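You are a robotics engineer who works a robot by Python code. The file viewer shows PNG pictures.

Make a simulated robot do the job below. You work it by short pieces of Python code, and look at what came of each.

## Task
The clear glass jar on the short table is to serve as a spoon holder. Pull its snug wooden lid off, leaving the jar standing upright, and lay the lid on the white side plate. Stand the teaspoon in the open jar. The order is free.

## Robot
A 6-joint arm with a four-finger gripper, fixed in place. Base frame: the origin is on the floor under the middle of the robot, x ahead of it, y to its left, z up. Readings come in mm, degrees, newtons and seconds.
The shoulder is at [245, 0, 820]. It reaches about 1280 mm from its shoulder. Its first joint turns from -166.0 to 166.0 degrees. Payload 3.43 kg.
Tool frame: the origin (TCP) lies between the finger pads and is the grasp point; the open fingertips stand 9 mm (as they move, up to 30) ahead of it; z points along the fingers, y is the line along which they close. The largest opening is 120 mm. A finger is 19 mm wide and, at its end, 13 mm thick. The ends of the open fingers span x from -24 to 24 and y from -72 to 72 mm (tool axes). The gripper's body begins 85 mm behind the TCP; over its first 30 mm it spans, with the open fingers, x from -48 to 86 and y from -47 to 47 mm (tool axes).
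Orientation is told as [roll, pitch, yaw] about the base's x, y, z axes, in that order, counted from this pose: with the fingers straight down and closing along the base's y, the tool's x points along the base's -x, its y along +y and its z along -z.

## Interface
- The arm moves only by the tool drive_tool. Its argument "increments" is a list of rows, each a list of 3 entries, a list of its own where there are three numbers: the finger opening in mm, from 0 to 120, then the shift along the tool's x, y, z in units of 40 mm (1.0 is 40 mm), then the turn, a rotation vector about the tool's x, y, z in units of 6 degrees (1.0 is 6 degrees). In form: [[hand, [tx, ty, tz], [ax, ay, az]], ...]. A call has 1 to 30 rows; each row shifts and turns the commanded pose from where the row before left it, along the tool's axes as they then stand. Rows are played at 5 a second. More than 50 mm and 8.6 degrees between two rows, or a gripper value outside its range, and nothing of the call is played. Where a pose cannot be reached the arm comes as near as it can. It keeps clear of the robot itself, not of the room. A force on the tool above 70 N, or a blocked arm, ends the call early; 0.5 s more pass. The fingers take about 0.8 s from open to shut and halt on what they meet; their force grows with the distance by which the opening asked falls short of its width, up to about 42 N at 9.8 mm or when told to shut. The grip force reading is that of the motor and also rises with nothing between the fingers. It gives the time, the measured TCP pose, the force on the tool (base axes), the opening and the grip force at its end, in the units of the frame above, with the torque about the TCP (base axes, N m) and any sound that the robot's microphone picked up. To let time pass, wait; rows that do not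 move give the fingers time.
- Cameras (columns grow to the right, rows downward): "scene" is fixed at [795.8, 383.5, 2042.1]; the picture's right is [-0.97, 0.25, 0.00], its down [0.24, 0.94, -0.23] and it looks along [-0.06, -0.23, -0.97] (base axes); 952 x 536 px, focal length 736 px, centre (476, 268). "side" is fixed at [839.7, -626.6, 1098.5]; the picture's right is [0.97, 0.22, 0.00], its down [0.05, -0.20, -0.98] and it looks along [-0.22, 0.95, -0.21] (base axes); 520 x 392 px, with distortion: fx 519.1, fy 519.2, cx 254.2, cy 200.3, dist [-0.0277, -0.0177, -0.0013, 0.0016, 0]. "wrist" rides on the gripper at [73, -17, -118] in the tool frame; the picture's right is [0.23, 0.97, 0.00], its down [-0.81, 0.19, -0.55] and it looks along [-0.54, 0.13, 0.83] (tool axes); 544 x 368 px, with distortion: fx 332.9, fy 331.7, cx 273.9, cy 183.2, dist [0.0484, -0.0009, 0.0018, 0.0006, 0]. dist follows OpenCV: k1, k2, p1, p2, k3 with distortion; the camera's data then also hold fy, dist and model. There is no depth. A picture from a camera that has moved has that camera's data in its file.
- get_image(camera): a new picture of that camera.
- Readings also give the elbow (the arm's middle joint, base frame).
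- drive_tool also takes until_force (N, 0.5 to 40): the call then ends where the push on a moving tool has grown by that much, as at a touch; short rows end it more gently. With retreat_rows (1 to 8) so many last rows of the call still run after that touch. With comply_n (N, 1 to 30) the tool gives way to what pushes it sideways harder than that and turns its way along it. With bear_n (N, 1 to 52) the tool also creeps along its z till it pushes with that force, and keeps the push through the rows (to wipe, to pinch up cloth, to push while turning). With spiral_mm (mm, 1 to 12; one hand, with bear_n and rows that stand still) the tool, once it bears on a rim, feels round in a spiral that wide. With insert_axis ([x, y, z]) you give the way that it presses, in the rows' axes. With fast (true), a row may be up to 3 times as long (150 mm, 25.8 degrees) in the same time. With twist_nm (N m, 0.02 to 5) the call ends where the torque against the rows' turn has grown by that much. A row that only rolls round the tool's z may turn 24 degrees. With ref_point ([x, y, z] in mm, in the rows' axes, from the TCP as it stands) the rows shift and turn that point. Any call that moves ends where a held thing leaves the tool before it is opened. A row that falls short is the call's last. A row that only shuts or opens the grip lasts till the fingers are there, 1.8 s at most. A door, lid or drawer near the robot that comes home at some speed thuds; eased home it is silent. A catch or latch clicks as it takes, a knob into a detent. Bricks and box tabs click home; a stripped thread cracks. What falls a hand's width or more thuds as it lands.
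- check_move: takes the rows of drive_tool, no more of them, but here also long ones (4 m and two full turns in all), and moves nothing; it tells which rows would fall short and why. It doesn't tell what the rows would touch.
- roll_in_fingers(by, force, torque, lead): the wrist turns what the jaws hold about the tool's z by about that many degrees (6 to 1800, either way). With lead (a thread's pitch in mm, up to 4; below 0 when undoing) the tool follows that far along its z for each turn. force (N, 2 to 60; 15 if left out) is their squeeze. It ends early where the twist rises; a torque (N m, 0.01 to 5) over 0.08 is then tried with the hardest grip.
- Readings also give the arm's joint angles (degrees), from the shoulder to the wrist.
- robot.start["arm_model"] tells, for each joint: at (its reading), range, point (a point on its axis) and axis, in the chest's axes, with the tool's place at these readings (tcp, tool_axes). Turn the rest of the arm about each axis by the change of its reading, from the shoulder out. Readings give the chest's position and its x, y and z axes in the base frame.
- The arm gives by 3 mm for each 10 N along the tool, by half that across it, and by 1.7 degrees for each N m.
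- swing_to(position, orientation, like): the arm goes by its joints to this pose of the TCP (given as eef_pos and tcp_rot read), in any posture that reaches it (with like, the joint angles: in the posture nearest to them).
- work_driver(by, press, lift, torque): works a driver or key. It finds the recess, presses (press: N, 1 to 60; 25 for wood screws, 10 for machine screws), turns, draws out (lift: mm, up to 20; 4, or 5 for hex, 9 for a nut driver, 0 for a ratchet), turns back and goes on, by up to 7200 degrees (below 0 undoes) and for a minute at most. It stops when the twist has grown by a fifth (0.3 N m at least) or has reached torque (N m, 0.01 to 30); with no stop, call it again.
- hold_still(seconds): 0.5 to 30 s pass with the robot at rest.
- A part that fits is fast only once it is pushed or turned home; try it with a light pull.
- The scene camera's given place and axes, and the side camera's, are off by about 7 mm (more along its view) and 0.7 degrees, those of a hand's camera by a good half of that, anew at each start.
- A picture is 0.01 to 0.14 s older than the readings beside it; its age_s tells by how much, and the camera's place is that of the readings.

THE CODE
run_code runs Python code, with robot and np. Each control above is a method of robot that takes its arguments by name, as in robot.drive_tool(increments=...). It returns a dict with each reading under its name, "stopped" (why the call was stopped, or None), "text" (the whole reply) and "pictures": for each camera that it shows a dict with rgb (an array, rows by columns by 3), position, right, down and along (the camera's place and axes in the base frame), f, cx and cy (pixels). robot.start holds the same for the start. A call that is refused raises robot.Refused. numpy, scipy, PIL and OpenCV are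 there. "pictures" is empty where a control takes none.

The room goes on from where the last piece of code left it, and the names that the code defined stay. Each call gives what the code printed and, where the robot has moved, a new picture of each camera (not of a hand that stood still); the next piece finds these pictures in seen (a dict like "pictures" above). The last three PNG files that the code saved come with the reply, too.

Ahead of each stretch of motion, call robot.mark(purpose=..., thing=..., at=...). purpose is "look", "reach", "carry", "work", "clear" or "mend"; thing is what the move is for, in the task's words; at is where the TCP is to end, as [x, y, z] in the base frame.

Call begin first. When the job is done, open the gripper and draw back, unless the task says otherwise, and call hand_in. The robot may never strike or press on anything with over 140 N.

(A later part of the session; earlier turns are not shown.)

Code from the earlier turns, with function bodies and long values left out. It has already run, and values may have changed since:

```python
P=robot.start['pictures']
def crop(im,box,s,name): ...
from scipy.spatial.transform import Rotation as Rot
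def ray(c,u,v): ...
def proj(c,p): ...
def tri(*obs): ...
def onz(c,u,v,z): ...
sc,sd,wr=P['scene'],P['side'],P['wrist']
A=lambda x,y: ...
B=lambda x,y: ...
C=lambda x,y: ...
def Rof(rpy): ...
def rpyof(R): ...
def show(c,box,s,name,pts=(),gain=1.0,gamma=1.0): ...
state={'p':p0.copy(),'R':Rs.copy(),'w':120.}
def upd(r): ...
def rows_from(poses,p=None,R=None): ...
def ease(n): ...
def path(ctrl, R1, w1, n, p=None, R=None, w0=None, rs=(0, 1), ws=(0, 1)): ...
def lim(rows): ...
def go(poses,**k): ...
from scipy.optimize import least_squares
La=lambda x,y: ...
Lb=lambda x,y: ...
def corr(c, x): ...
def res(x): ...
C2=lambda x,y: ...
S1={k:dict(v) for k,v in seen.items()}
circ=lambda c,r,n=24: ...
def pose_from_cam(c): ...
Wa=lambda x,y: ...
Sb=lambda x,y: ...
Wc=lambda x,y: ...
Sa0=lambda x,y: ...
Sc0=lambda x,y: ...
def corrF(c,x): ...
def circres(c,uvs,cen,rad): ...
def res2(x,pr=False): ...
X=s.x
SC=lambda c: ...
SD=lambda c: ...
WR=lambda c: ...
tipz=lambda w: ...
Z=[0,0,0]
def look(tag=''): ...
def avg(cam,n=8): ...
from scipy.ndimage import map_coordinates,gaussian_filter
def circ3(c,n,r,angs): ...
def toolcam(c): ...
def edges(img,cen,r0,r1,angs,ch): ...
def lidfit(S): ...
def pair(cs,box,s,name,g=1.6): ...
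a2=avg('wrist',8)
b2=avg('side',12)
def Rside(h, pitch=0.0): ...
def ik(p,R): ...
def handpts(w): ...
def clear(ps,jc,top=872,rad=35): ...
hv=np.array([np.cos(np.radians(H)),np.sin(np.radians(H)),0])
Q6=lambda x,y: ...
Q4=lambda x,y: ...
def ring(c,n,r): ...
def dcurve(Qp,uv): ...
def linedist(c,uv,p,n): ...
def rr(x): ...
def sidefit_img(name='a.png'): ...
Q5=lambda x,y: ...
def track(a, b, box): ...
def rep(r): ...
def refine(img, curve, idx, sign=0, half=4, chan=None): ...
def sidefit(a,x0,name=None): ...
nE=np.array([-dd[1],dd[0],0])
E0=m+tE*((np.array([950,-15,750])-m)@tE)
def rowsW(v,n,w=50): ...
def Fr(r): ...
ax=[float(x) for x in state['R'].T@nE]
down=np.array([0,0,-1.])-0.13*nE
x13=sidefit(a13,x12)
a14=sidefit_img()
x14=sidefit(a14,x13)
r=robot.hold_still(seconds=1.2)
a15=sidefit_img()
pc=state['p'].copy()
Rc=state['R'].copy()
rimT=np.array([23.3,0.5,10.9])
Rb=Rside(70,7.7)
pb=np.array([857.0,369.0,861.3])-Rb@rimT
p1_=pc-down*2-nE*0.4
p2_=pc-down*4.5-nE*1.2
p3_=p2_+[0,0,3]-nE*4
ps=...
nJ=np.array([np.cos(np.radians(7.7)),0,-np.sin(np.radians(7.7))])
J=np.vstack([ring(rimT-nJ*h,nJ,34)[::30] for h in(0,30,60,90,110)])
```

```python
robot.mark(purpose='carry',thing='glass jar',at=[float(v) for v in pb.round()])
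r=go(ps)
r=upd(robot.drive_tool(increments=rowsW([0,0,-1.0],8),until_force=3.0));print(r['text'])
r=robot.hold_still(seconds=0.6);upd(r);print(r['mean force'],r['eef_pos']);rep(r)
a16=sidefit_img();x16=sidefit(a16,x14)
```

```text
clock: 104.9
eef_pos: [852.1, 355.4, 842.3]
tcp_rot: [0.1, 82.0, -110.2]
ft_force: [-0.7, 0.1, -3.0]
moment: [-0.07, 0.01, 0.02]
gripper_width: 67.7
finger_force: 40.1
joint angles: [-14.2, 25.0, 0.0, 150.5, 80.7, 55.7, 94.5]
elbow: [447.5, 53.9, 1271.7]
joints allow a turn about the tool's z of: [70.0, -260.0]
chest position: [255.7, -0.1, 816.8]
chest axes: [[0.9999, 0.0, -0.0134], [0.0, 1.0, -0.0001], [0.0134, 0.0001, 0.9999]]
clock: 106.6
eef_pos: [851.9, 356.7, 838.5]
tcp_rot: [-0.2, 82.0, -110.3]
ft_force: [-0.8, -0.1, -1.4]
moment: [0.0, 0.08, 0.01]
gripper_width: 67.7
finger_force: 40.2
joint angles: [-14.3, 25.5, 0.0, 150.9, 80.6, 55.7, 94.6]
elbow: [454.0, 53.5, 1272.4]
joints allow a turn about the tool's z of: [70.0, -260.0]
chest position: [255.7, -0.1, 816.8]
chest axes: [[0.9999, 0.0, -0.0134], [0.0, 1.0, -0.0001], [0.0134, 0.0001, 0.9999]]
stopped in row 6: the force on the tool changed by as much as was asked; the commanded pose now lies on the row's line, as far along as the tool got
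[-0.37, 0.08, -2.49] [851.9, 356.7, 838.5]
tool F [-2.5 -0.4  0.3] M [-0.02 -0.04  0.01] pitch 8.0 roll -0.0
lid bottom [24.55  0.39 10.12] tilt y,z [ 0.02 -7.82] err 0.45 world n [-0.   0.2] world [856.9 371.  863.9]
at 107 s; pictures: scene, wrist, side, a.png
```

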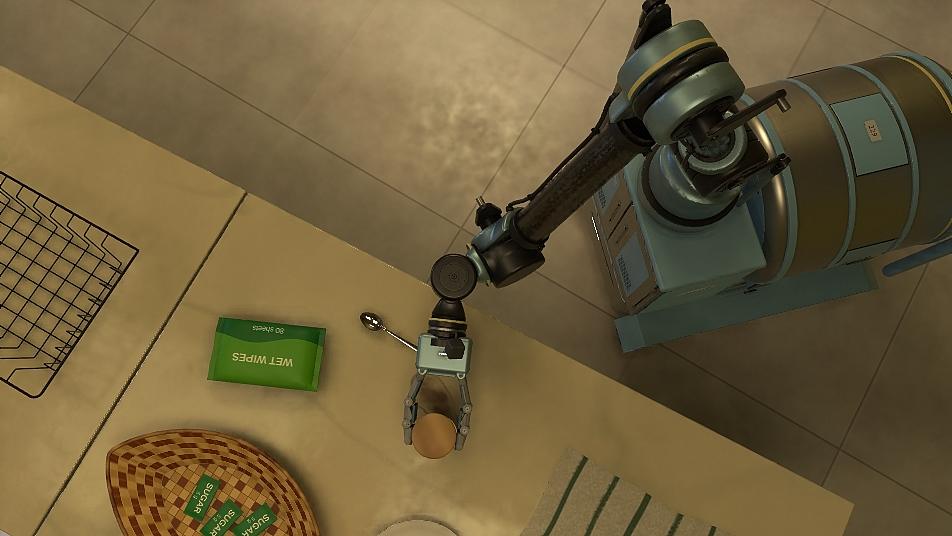

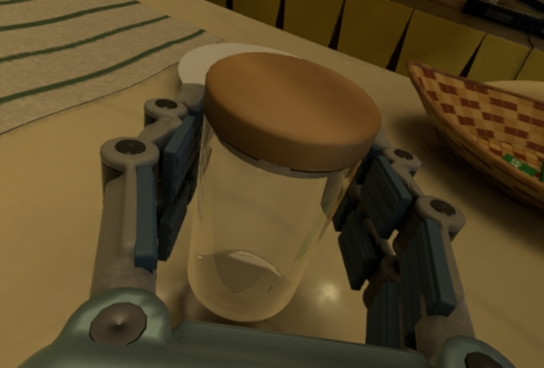

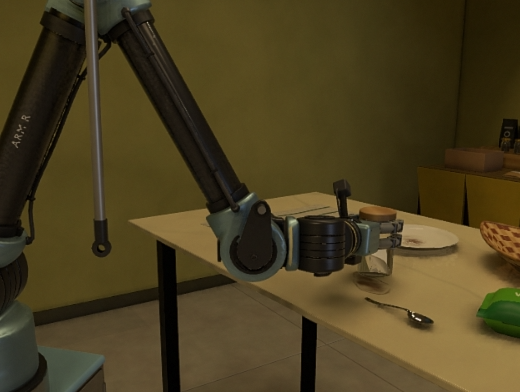

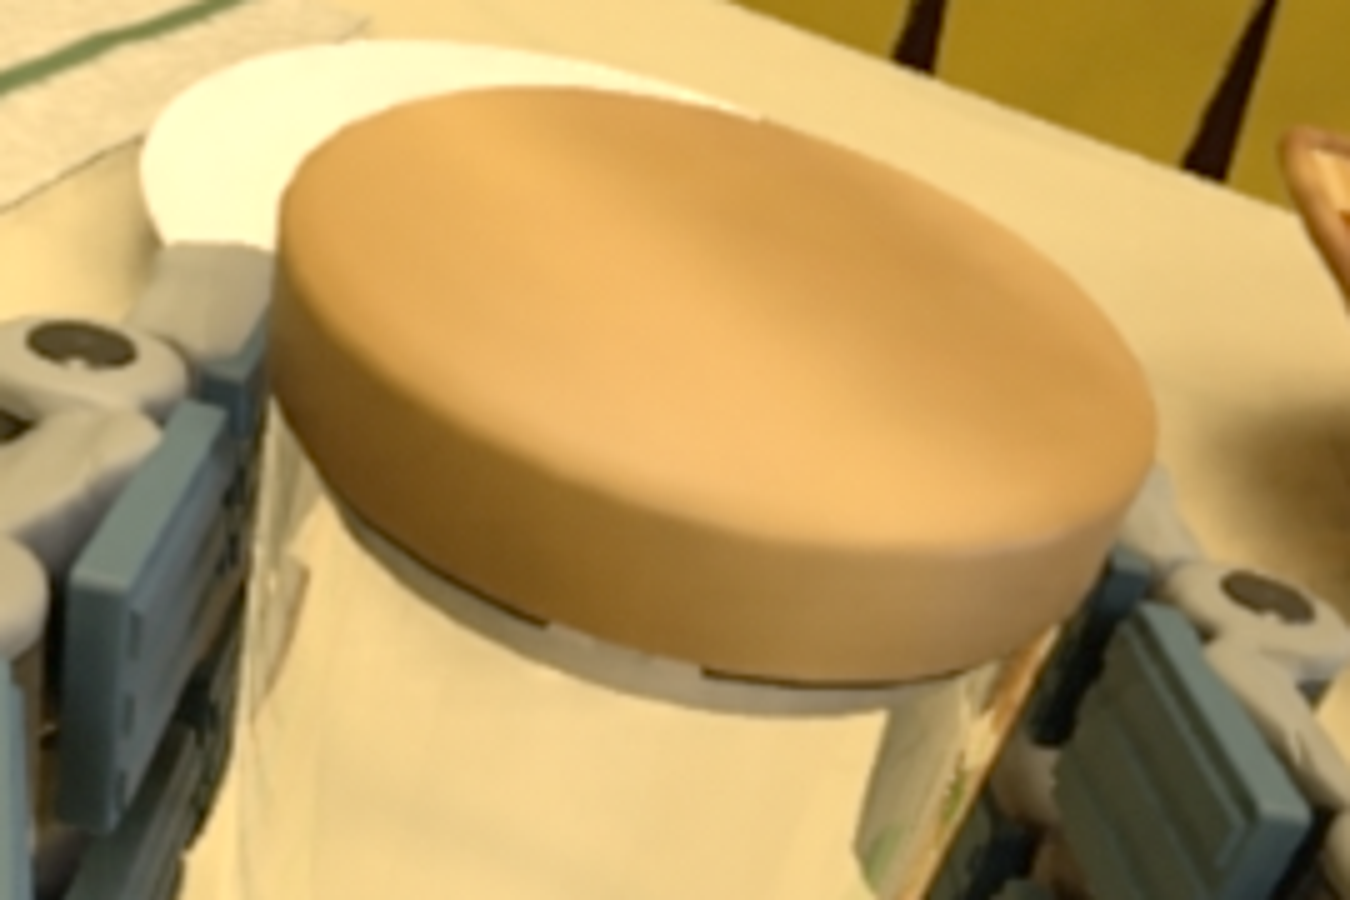

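```python
pc=state['p'].copy();Rc=state['R'].copy()
jc=np.array([856.0,369.6])
Rt=Rof([0,0,-45]);pt=np.r_[jc,893.0]
pd=pc+[0,0,-0.7]
ps=[(pd,Rc,50),(pd,Rc,78),(pd-hv*2,Rc,98)]+path([pd-hv*45+[0,0,25],np.r_[jc,950]-hv*45,np.r_[jc,955],pt],Rt,98,24,p=pd-hv*2,R=Rc,w0=98,rs=(0.03,0.88))
ps=[(q,Q,w if i<len(ps)-4 else [95,91,87,84][i-len(ps)+4]) for i,(q,Q,w) in enumerate(ps)]
print(lim(rows_from(ps)));print(clear(ps,jc,873))
robot.mark(purpose='reach',thing='wooden lid',at=[float(v) for v in pt.round()])
cl=clear(ps,jc,873)
if min(c[0] for c in cl[2:])>=6 and lim(rows_from(ps))[1]<8.5:
    r=go(ps);a17=avg('wrist',4);x17=lidfit(a17);show(a17,(160,10,400,230),4,'a.png',[],2,.7)
```

```text
(np.float64(8.9), np.float64(6.8))
[(-11, 52), (3, 52), (13, 52), (13, 54), (14, 57), (13, 62), (11, 68), (9, 70), (9, 73), (7, 78), (9, 83), (9, 90), (12, 97), (17, 106), (22, 116), (28, 126), (34, 135), (40, 144), (39, 149), (35, 149), (31, 147), (26, 145), (21, 141), (16, 135), (11, 130), (8, 125), (7, 121)]
clock: 113.5
eef_pos: [857.7, 369.7, 892.1]
tcp_rot: [0.0, 0.0, -45.0]
ft_force: [-0.2, 0.3, 0.3]
moment: [0.0, -0.01, 0.02]
gripper_width: 84.2
finger_force: 0.1
joint angles: [-31.7, 21.4, 0.0, 107.9, -0.4, 89.4, 76.7]
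elbow: [399.5, 95.0, 1284.0]
joints allow a turn about the tool's z of: [90.0, -240.0]
chest position: [255.6, -0.1, 816.8]
chest axes: [[0.9999, 0.0, -0.0134], [0.0, 1.0, -0.0001], [0.0134, 0.0001, 0.9999]]
lid in tool [-1.   -2.21 20.97] [-0.71 -0.68] 0.17 tcp [854.9 370.1 893.6] [ -0.17   0.22 -44.89] lid [854.  367.9 872.7]
at 113 s; pictures: scene, wrist, side, a.png
```

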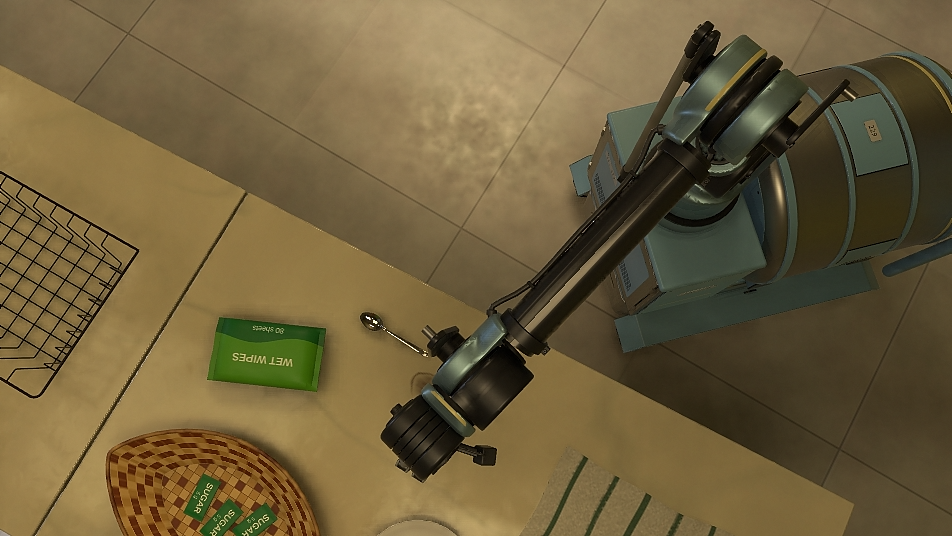

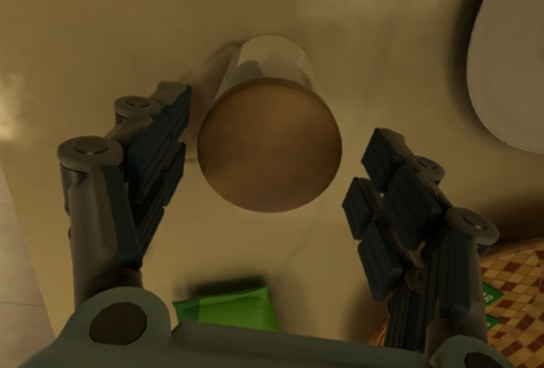

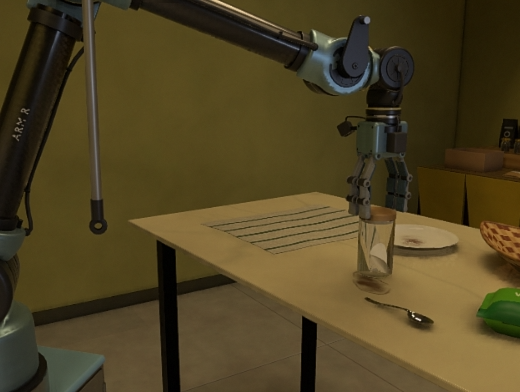

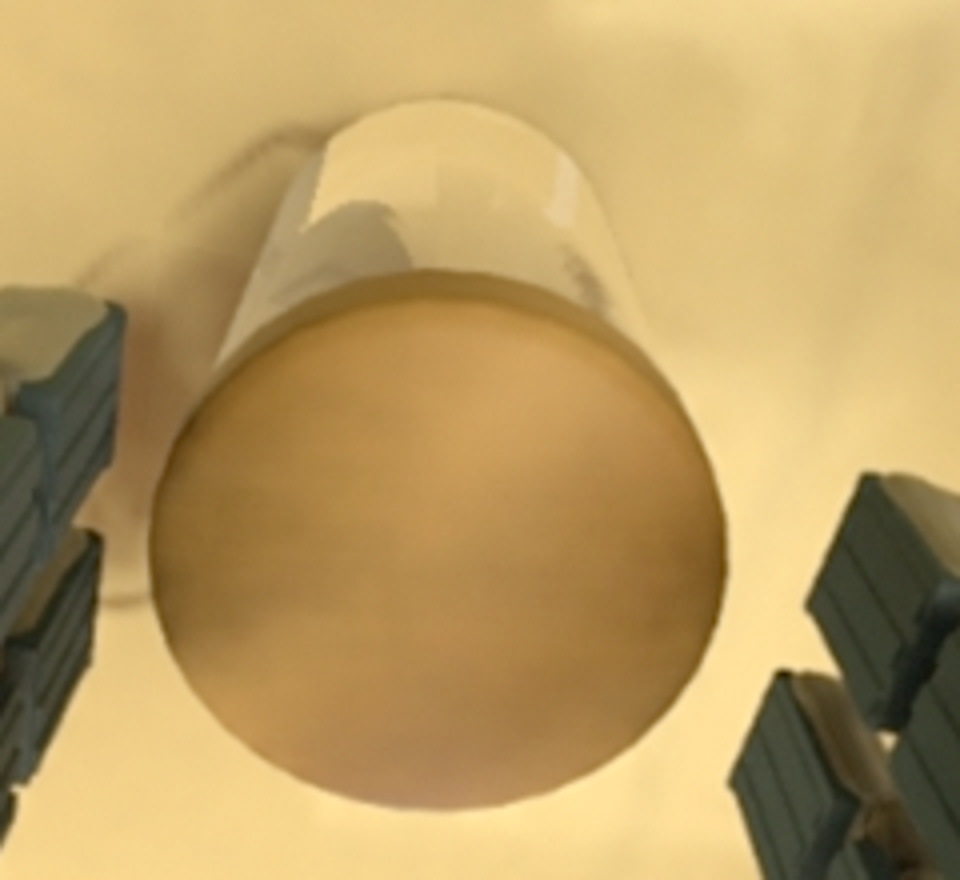

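```python
robot.mark(purpose='work',thing='wooden lid',at=[855,368,908])
d=np.array([-1.2,-2.2,1.3])/40/2
r=upd(robot.drive_tool(increments=[[79,list(map(float,d)),Z],[75,list(map(float,d)),Z],[72,Z,Z],[65,Z,Z],[65,[0,0,-0.5/40],Z],[65,[0,0,-1.5/40],Z],[65,[0,0,-3/40],Z],[65,[0,0,-5/40],Z],[65,[0,0,-6/40],Z]]));state['w']=65;print(r['text'])
look();x18=lidfit(avg('wrist',4))
# plate
cw=WR(a2);cs=SD(b2);cc=SC(P['scene'])
pw=[(508,133),(445,79),(400,88),(490,182),(470,197)];psd=[(370,235),(458.5,240),(412,224.5),(420,248)];pcn=[A(190,983)[1:],A(350,919)[1:],A(510,983)[1:]]
s=least_squares(lambda x:np.r_[circres(cw,pw,x[:3],x[3]),circres(cs,psd,x[:3],x[3]),circres(cc,pcn,x[:3],x[3])],[940,590,768,95]);print(s.x.round(1),s.fun.round(1));plate=s.x
show(cw,(340,60,544,230),5,'c.png',circ(plate[:3],plate[3]),2,.8)
```

```text
clock: 115.6
eef_pos: [855.4, 367.4, 908.5]
tcp_rot: [0.1, -0.1, -44.9]
ft_force: [-0.1, 0.3, -0.8]
moment: [0.02, -0.02, 0.01]
gripper_width: 69.2
finger_force: 14.6
joint angles: [-31.8, 20.6, 0.0, 106.3, -0.6, 89.2, 76.7]
elbow: [394.2, 92.9, 1286.1]
joints allow a turn about the tool's z of: [90.0, -240.0]
chest position: [255.6, -0.1, 816.8]
chest axes: [[0.9999, 0.0, -0.0133], [0.0, 1.0, 0.0], [0.0133, 0.0, 0.9999]]
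 [-0.1 -1.1  0. ] [-0.01, 0.01, 0.01] [855.3, 367.0, 908.4] [0.1, -0.1, -44.9] 69.2 14.1
lid in tool [ 3.06 -2.38 21.33] [-10.49   6.37] 0.66 tcp [854.  369.  908.9] [ 1.000e-02  5.000e-02 -4.484e+01] lid [850.1 369.5 887.6]
[942.4 587.7 770.1 101.1] [ 1.8  0.9 -1.2 -2.5 -0.6 -0.6  1.5  0.9 -0.9  0.8 -0.3 -0.5]
at 116 s; pictures: scene, wrist, side, b.png, a.png, c.png
```

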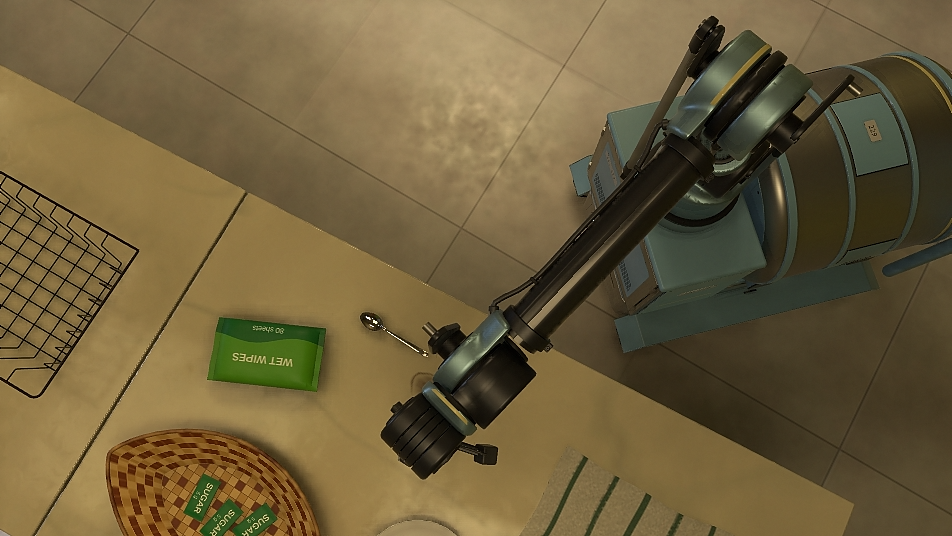

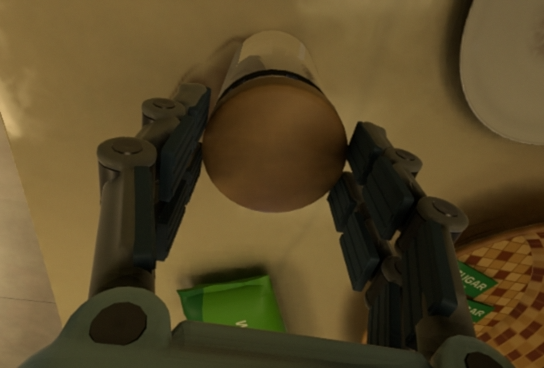

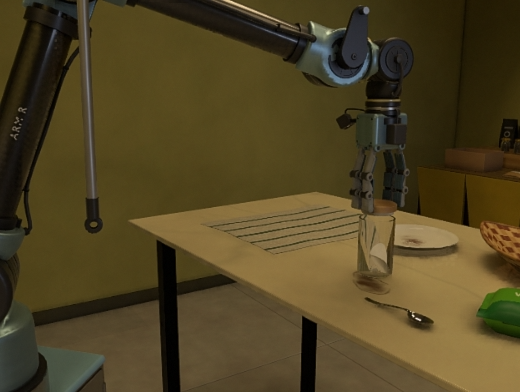

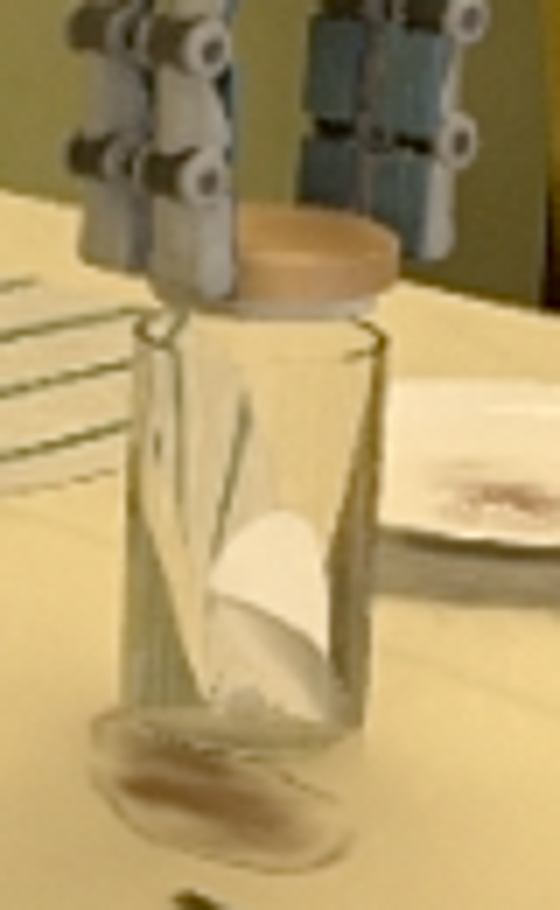

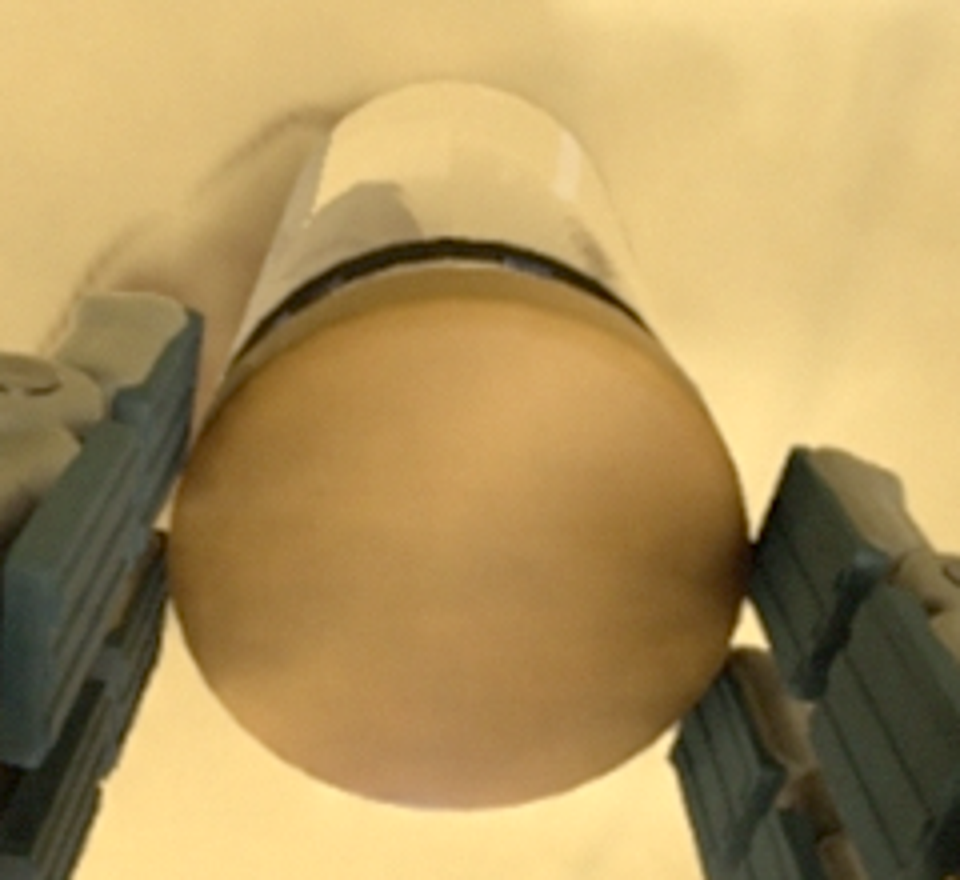

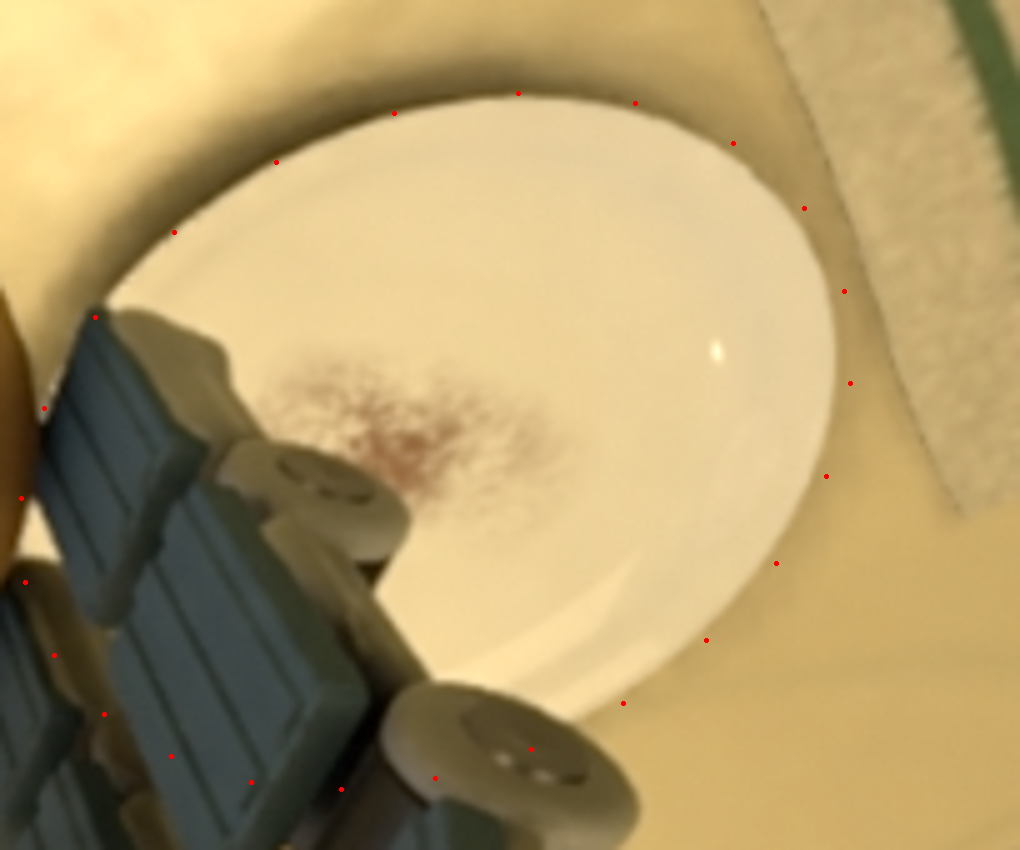

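```python
pc=state['p'].copy()
pp=np.array([942,586,803.])
robot.mark(purpose='carry',thing='wooden lid',at=[942,586,795])
ps=path([pc+[0,0,35],pc+[50,125,40],pp+[0,0,85],pp],Rof([0,0,-45]),65,15)
r=go(ps)
r=upd(robot.drive_tool(increments=rowsW([0,0,-2.0],9,65),until_force=2.5));print(r['text'])
```

```text
clock: 119.6
eef_pos: [942.1, 587.1, 803.7]
tcp_rot: [0.3, 0.1, -45.0]
ft_force: [-0.1, 0.3, -0.9]
moment: [0.01, -0.02, -0.01]
gripper_width: 69.2
finger_force: 14.4
joint angles: [-40.6, 47.6, 0.0, 102.6, -0.5, 89.1, 85.6]
elbow: [526.0, 239.7, 1155.3]
joints allow a turn about the tool's z of: [80.0, -250.0]
chest position: [255.7, -0.1, 816.8]
chest axes: [[0.9999, 0.0, -0.0134], [0.0, 1.0, -0.0001], [0.0134, 0.0001, 0.9999]]
clock: 121.5
eef_pos: [943.1, 585.4, 791.9]
tcp_rot: [0.4, 0.0, -45.0]
ft_force: [-0.7, 0.1, 1.0]
moment: [0.04, -0.02, 0.04]
gripper_width: 69.2
finger_force: 14.3
joint angles: [-40.6, 47.9, 0.0, 103.7, -0.4, 89.1, 85.6]
elbow: [525.9, 240.3, 1151.7]
joints allow a turn about the tool's z of: [80.0, -250.0]
chest position: [255.6, -0.1, 816.8]
chest axes: [[0.9999, 0.0, -0.0134], [0.0, 1.0, -0.0001], [0.0134, 0.0001, 0.9999]]
stopped in row 7: the force on the tool changed by as much as was asked; the commanded pose now lies on the row's line, as far along as the tool got
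at 121 s; pictures: scene, wrist, side
```

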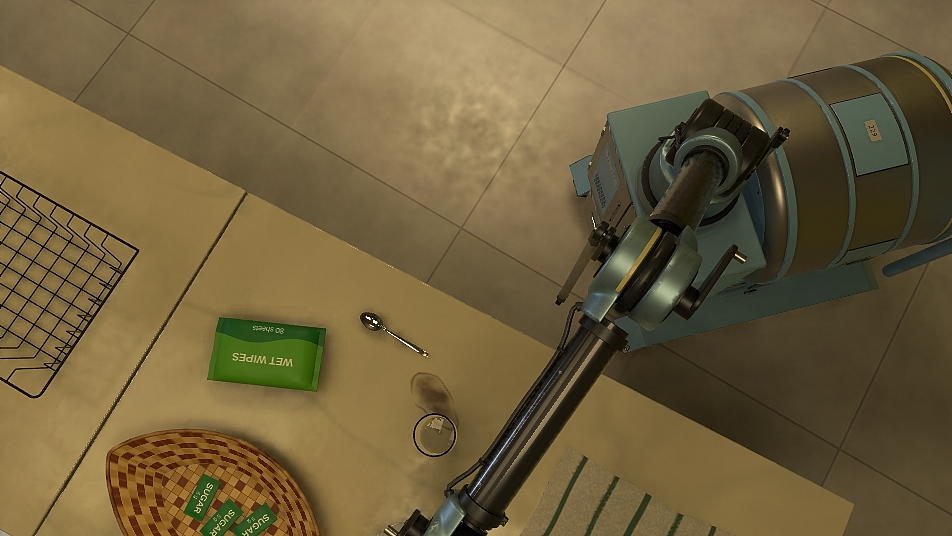

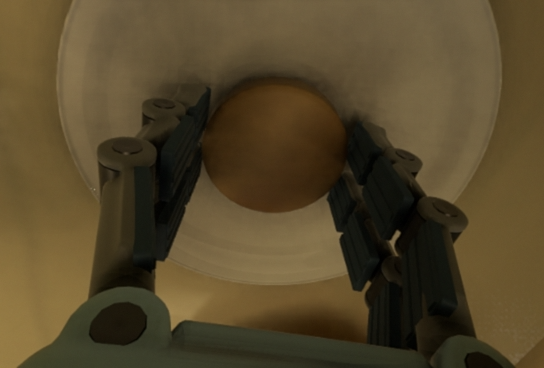

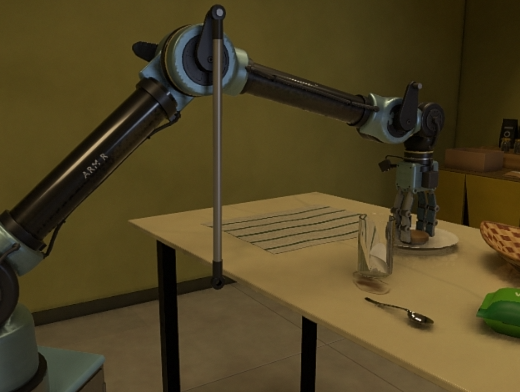

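```python
pc=state['p'].copy();Rc=state['R'].copy()
he,bt=X[23:26].copy(),X[26:29].copy();dS=(bt-he)*[1,1,0];dS/=np.linalg.norm(dS);yawS=np.degrees(np.arctan2(dS[1],dS[0]));print(yawS)
jc=np.array([853.5,367.5])
hov=np.r_[he[:2],815.]
st=pc+[0,0,4]
ps=[(pc,Rc,84),(st,Rc,88)]+path([st+[0,0,130],np.array([900,400,985.]),hov+[0,-10,190],hov],Rof([0,0,yawS]),22,20,p=st,R=Rc,w0=88,ws=(0.15,0.7))
print(lim(rows_from(ps)),clear(ps,jc,861))
robot.mark(purpose='clear',thing='wooden lid',at=[float(v) for v in ps[5][0].round()])
if min(c[0] for c in clear(ps,jc,861))>=20:
    robot.mark(purpose='clear',thing='wooden lid',at=[float(v) for v in st.round()])
    r=go(ps[:1])
    robot.mark(purpose='reach',thing='teaspoon',at=[float(v) for v in hov.round()])
    state['p']=pc.copy();state['R']=Rc.copy()
    r=go(ps[1:])
    a19=avg('wrist',8);show(WR(a19),(170,30,400,300),4,'a.png',[he,bt,X[29:32]],2,.7)
```

```text
-44.60648094691892
(np.float64(36.8), np.float64(0.0)) [(134, 20), (132, 25), (132, 36), (129, 52), (123, 71), (111, 91), (95, 111), (78, 129), (61, 145), (52, 158), (56, 169), (62, 175), (65, 178), (63, 176), (55, 168), (46, 152), (48, 131), (57, 107), (63, 84), (65, 65), (57, 49), (47, 37)]
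clock: 122.0
eef_pos: [943.0, 585.6, 791.5]
tcp_rot: [0.3, 0.1, -45.0]
ft_force: [0.4, 0.3, 0.2]
mean force: [0.01, -0.12, 0.2]
moment: [-0.01, 0.0, 0.01]
gripper_width: 84.3
finger_force: 0.1
joint angles: [-40.6, 48.0, 0.0, 103.7, -0.4, 89.1, 85.6]
elbow: [525.9, 240.3, 1151.7]
joints allow a turn about the tool's z of: [80.0, -250.0]
chest position: [255.7, -0.1, 816.8]
chest axes: [[0.9999, 0.0, -0.0134], [0.0, 1.0, -0.0001], [0.0134, 0.0001, 0.9999]]
clock: 126.6
eef_pos: [837.2, 229.4, 816.6]
tcp_rot: [-0.3, 0.1, -44.9]
ft_force: [0.6, -0.1, 0.2]
moment: [0.01, -0.02, -0.01]
gripper_width: 21.6
finger_force: 0.1
joint angles: [-21.7, 16.8, 0.0, 120.6, -0.3, 89.6, 66.6]
elbow: [377.1, 53.2, 1296.8]
joints allow a turn about the tool's z of: [100.0, -230.0]
chest position: [255.6, -0.1, 816.8]
chest axes: [[0.9999, 0.0, -0.0134], [0.0, 1.0, 0.0], [0.0134, 0.0, 0.9999]]
at 127 s; pictures: scene, wrist, side, a.png
```

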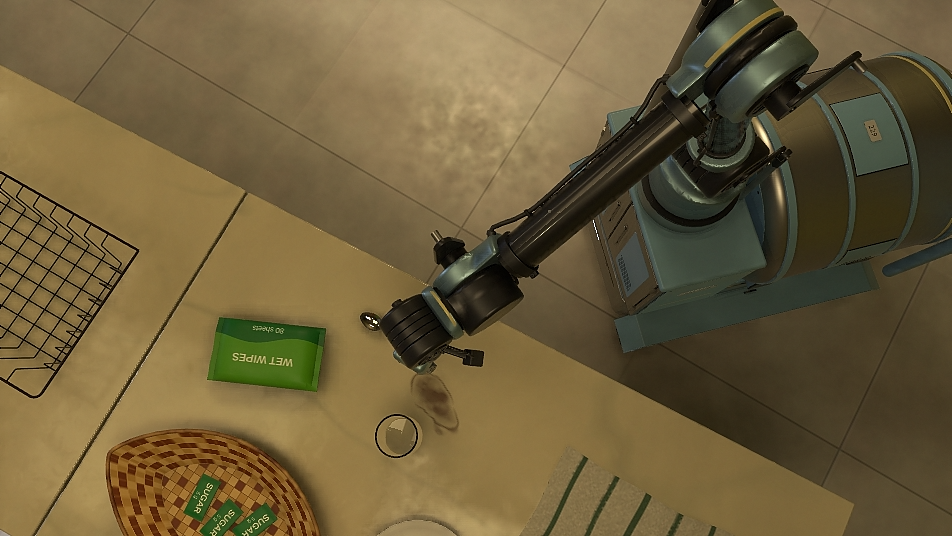

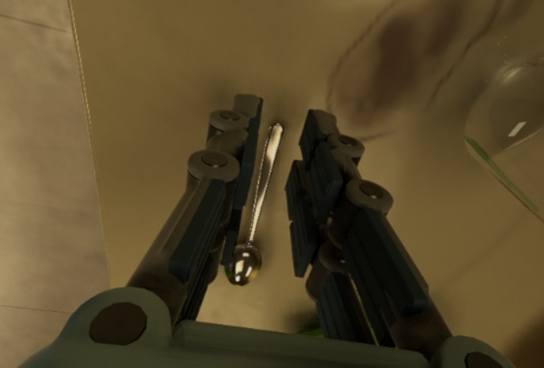

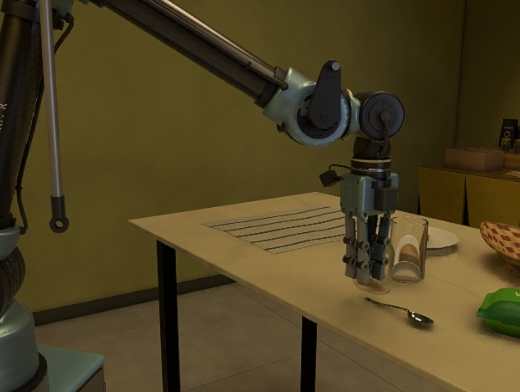

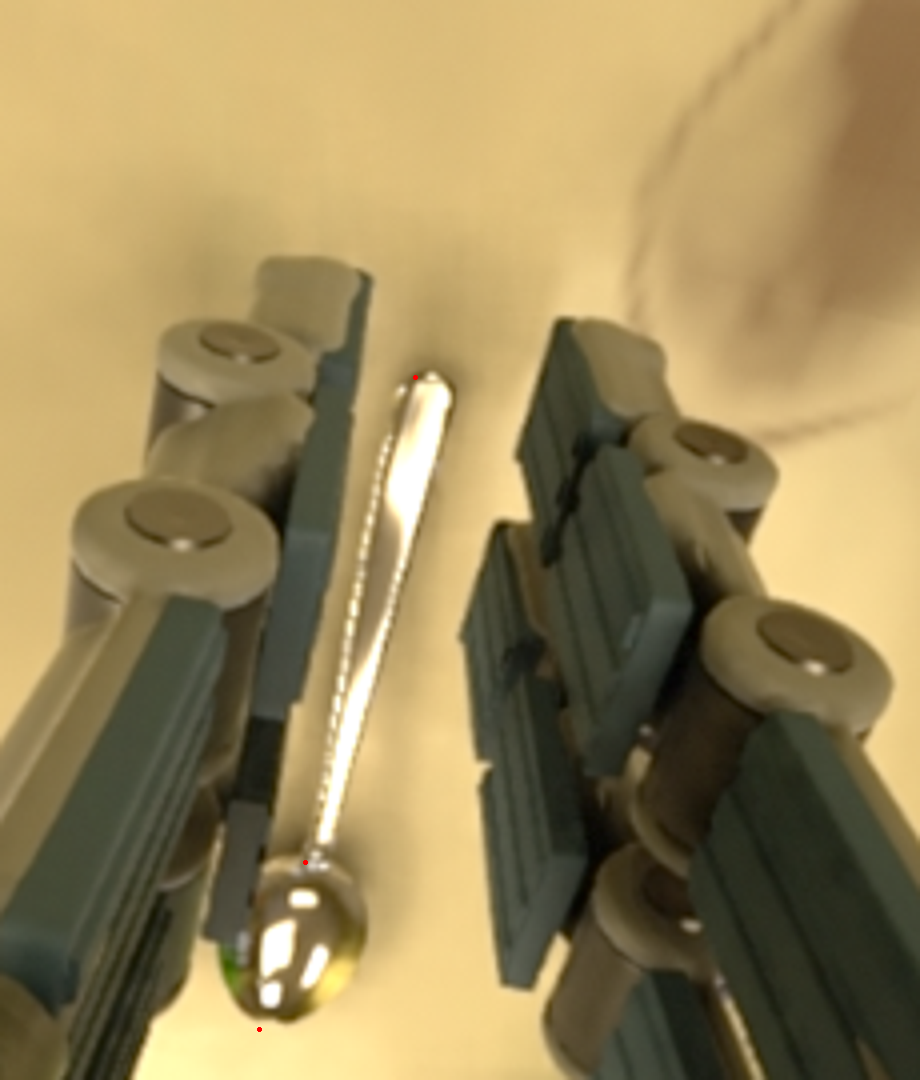

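```python
s0=avg('scene',6);d0=avg('side',8)
def rimfit(c,guess,z=860.5):
    g=c['rgb'].astype(float).sum(2);u0,v0=proj(c,[*guess,z]);pts=[]
    for a in np.linspace(0,2*np.pi,48,endpoint=False):
        rr_=np.arange(15,27,.1);u=u0+rr_*np.cos(a);v=v0+rr_*np.sin(a);s=map_coordinates(gaussian_filter(g,.5),[v,u],order=3);i=np.argmin(s);pts.append(onz(c,u[i],v[i],z)[:2])
    pts=np.array(pts);s=least_squares(lambda x:np.linalg.norm(pts-x[:2],axis=1)-x[2],[*guess,32],loss='soft_l1',f_scale=.4);return s.x.round(1)
g=onz(SC(s0),396,435.5,860.5);jn=rimfit(SC(s0),g[:2]);print('jar now',jn,'from start',np.linalg.norm(jn[:2]-X[19:21]))
show(SD(d0),(340,190,480,340),7,'b.png',circ([*jn[:2],860.5],33.8)+circ([*jn[:2],750],33.8),1.6,.7)
c19,p19,R19=toolcam(a19);print(p19,rpyof(R19))
Q=lambda x,y:(170+x/4-.5,30+y/4-.5)
w19=WR(a19);w1=WR(S1['wrist']);w0=WR(wr)
for nm,a,b,c,z in[('he',Q(430,371),Wc(952,84),B(212,650)[1:],751.5),('nk',Q(316,862),Wc(420,508),B(467,722)[1:],762),('bt',Q(272,1022),Wc(180,690),B(622,795)[1:],760)]:
    t=tri((w19,*a),(w1,*b),(SD(sd),*c));q=onz(w19,*a,z);print(nm,t,q,(R19.T@(q-p19)).round(1))
for a in[Q(396,400),Q(453,400),Q(372,500),Q(425,500),Q(352,610),Q(396,610),Q(330,750),Q(358,750)]:print((R19.T@(onz(w19,*a,752.5)-p19)).round(1),end=' ')
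```

```text
jar now [912.7 352.4  32.2] from start 59.60081271461427
[837.47403434 230.93580245 817.10724288] [ -0.29869582   0.20930102 -44.87195023]
he (array([839.8, 229.6, 750.7]), [1.2, 1.1, 0.8]) [840.  230.9 751.5] [-2.1  2.1 65.6]
nk (array([904.9, 166.4, 762.3]), [0.9, 0.7, 0.3]) [905.8 166.9 762. ] [-93.8   3.1  54.7]
bt (array([939.3, 132.4, 760.3]), [1.5, 1.6, 0.9]) [938.6 134.1 760. ] [-140.2    3.    56.6]
[-7.3 -1.9 64.6] [-5.4  6.4 64.6] [-24.8  -1.8  64.5] [-22.8   6.3  64.5] [-45.7  -0.7  64.4] [-44.1   6.4  64.4] [-75.8   1.6  64.3] [-74.7   6.4  64.3]
at 127 s; pictures: b.png
```

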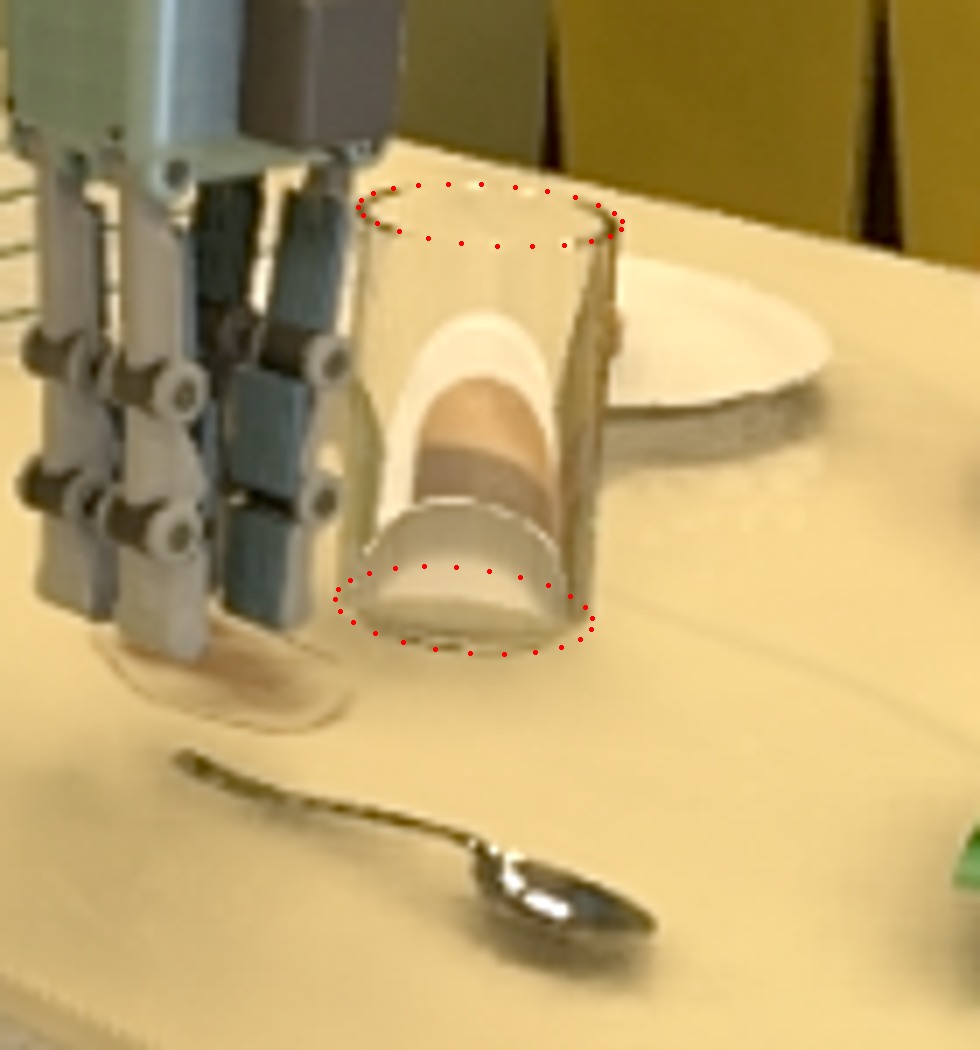

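```python
pc=state['p'].copy();Rc=state['R'].copy()
tg=pc+Rc@np.array([-1.8,2.4,0]);tg[2]=783
Rg=Rof([0,0,-44.6])@Rot.from_euler('y',0.6,degrees=True).as_matrix()
robot.mark(purpose='reach',thing='teaspoon',at=[float(tg[0].round()),float(tg[1].round()),779])
r=go(path([tg+[0,0,15],tg],Rg,21.5,5))
a20=avg('wrist',4);c20,p20,R20=toolcam(a20)
show(WR(a20),(200,60,360,300),4,'a.png',[p20+R20@np.array([x,0,p20[2]-751.5]) for x in(0,-5,-24,-50)],2,.7)
```

```text
clock: 127.9
eef_pos: [843.8, 230.2, 782.8]
tcp_rot: [0.1, 0.4, -44.5]
ft_force: [-0.3, 0.8, -0.7]
moment: [0.0, -0.02, 0.01]
gripper_width: 21.6
finger_force: 0.1
joint angles: [-21.4, 19.4, 0.0, 124.7, 0.1, 89.4, 65.8]
elbow: [399.3, 60.0, 1286.2]
joints allow a turn about the tool's z of: [100.0, -230.0]
chest position: [255.7, -0.1, 816.8]
chest axes: [[0.9999, 0.0, -0.0134], [0.0, 1.0, 0.0], [0.0134, 0.0, 0.9999]]
at 128 s; pictures: scene, wrist, side, a.png
```

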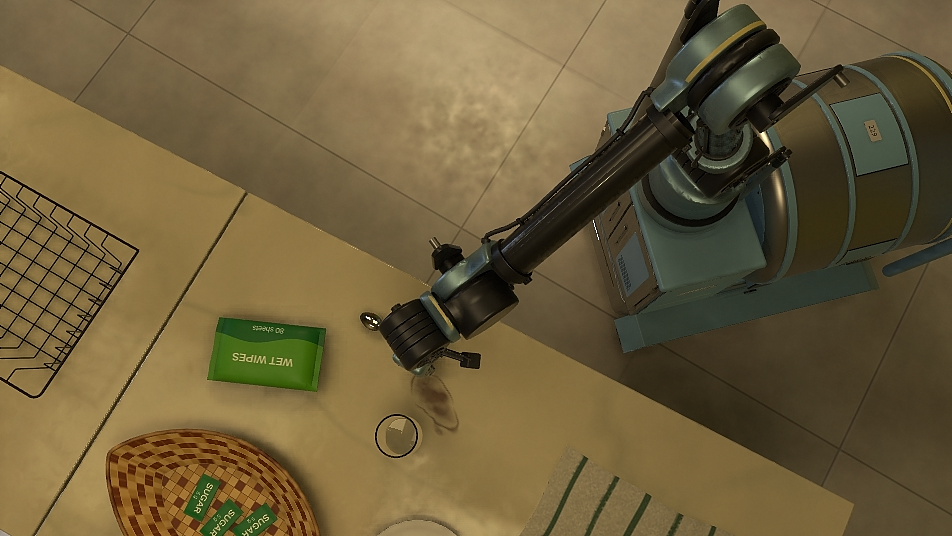

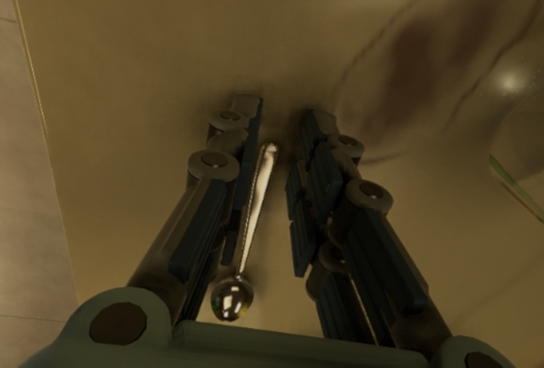

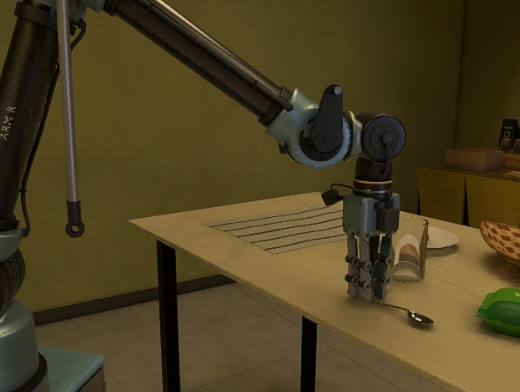

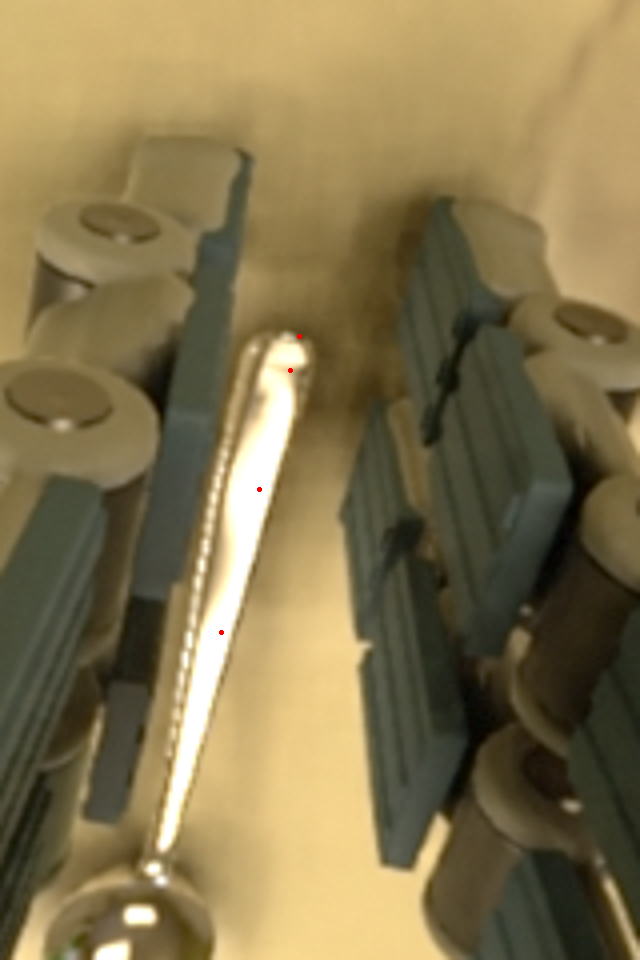

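```python
robot.mark(purpose='reach',thing='teaspoon',at=[842,229,779])
r=upd(robot.drive_tool(increments=[[21.5,[0,-0.9/40,1.0/40],Z]]*2+[[21.5,Z,Z]]*3,bear_n=5));print(r['text'])
r=upd(robot.drive_tool(increments=[[12,Z,Z],[0,Z,Z],[0,Z,Z]]));state['w']=0;print(r['text'])
if r['gripper_width']>4:
    robot.mark(purpose='carry',thing='teaspoon',at=[842,229,805])
    r=go(path([state['p']+[0,0,28]],state['R'],0,4))
a21=avg('wrist',6);d1=avg('side',8)
show(a21,(180,60,360,350),4,'a.png',[],2,.7);show(d1,(335,250,450,345),9,'b.png',[],1.6,.7)
```

```text
clock: 129.1
eef_pos: [842.1, 230.1, 778.8]
tcp_rot: [0.1, 0.3, -44.5]
ft_force: [-1.7, 0.4, 5.3]
mean force: [-2.24, 0.03, 4.46]
moment: [-0.09, -0.02, 0.01]
gripper_width: 21.6
finger_force: 0.1
joint angles: [-21.5, 19.6, 0.0, 125.4, 0.0, 89.4, 65.9]
elbow: [401.0, 61.1, 1288.0]
joints allow a turn about the tool's z of: [100.0, -230.0]
chest position: [255.5, -0.1, 816.9]
chest axes: [[0.9999, 0.0, -0.0131], [0.0, 1.0, 0.0], [0.0131, 0.0, 0.9999]]
clock: 130.3
eef_pos: [842.1, 231.2, 778.0]
tcp_rot: [0.1, 0.4, -44.4]
ft_force: [0.9, 0.3, 4.3]
mean force: [-0.45, 0.31, 4.39]
moment: [-0.03, -0.04, -0.02]
gripper_width: 9.3
finger_force: 31.8
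joint angles: [-21.4, 19.7, 0.0, 125.5, 0.2, 89.4, 65.8]
elbow: [399.7, 62.1, 1289.7]
joints allow a turn about the tool's z of: [100.0, -230.0]
chest position: [255.5, -0.1, 816.9]
chest axes: [[0.9999, 0.0, -0.0132], [0.0, 1.0, 0.0], [0.0132, 0.0, 0.9999]]
clock: 131.4
eef_pos: [842.9, 229.0, 804.8]
tcp_rot: [0.0, 0.5, -44.4]
ft_force: [-0.3, 0.0, 0.2]
moment: [0.05, -0.03, 0.01]
gripper_width: 9.3
finger_force: 32.1
joint angles: [-21.3, 18.0, 0.0, 122.0, 0.3, 89.5, 65.7]
elbow: [389.7, 56.0, 1294.9]
joints allow a turn about the tool's z of: [100.0, -230.0]
chest position: [255.6, -0.1, 816.8]
chest axes: [[0.9999, 0.0, -0.0133], [0.0, 1.0, 0.0], [0.0133, 0.0, 0.9999]]
at 131 s; pictures: scene, wrist, side, a.png, b.png
```

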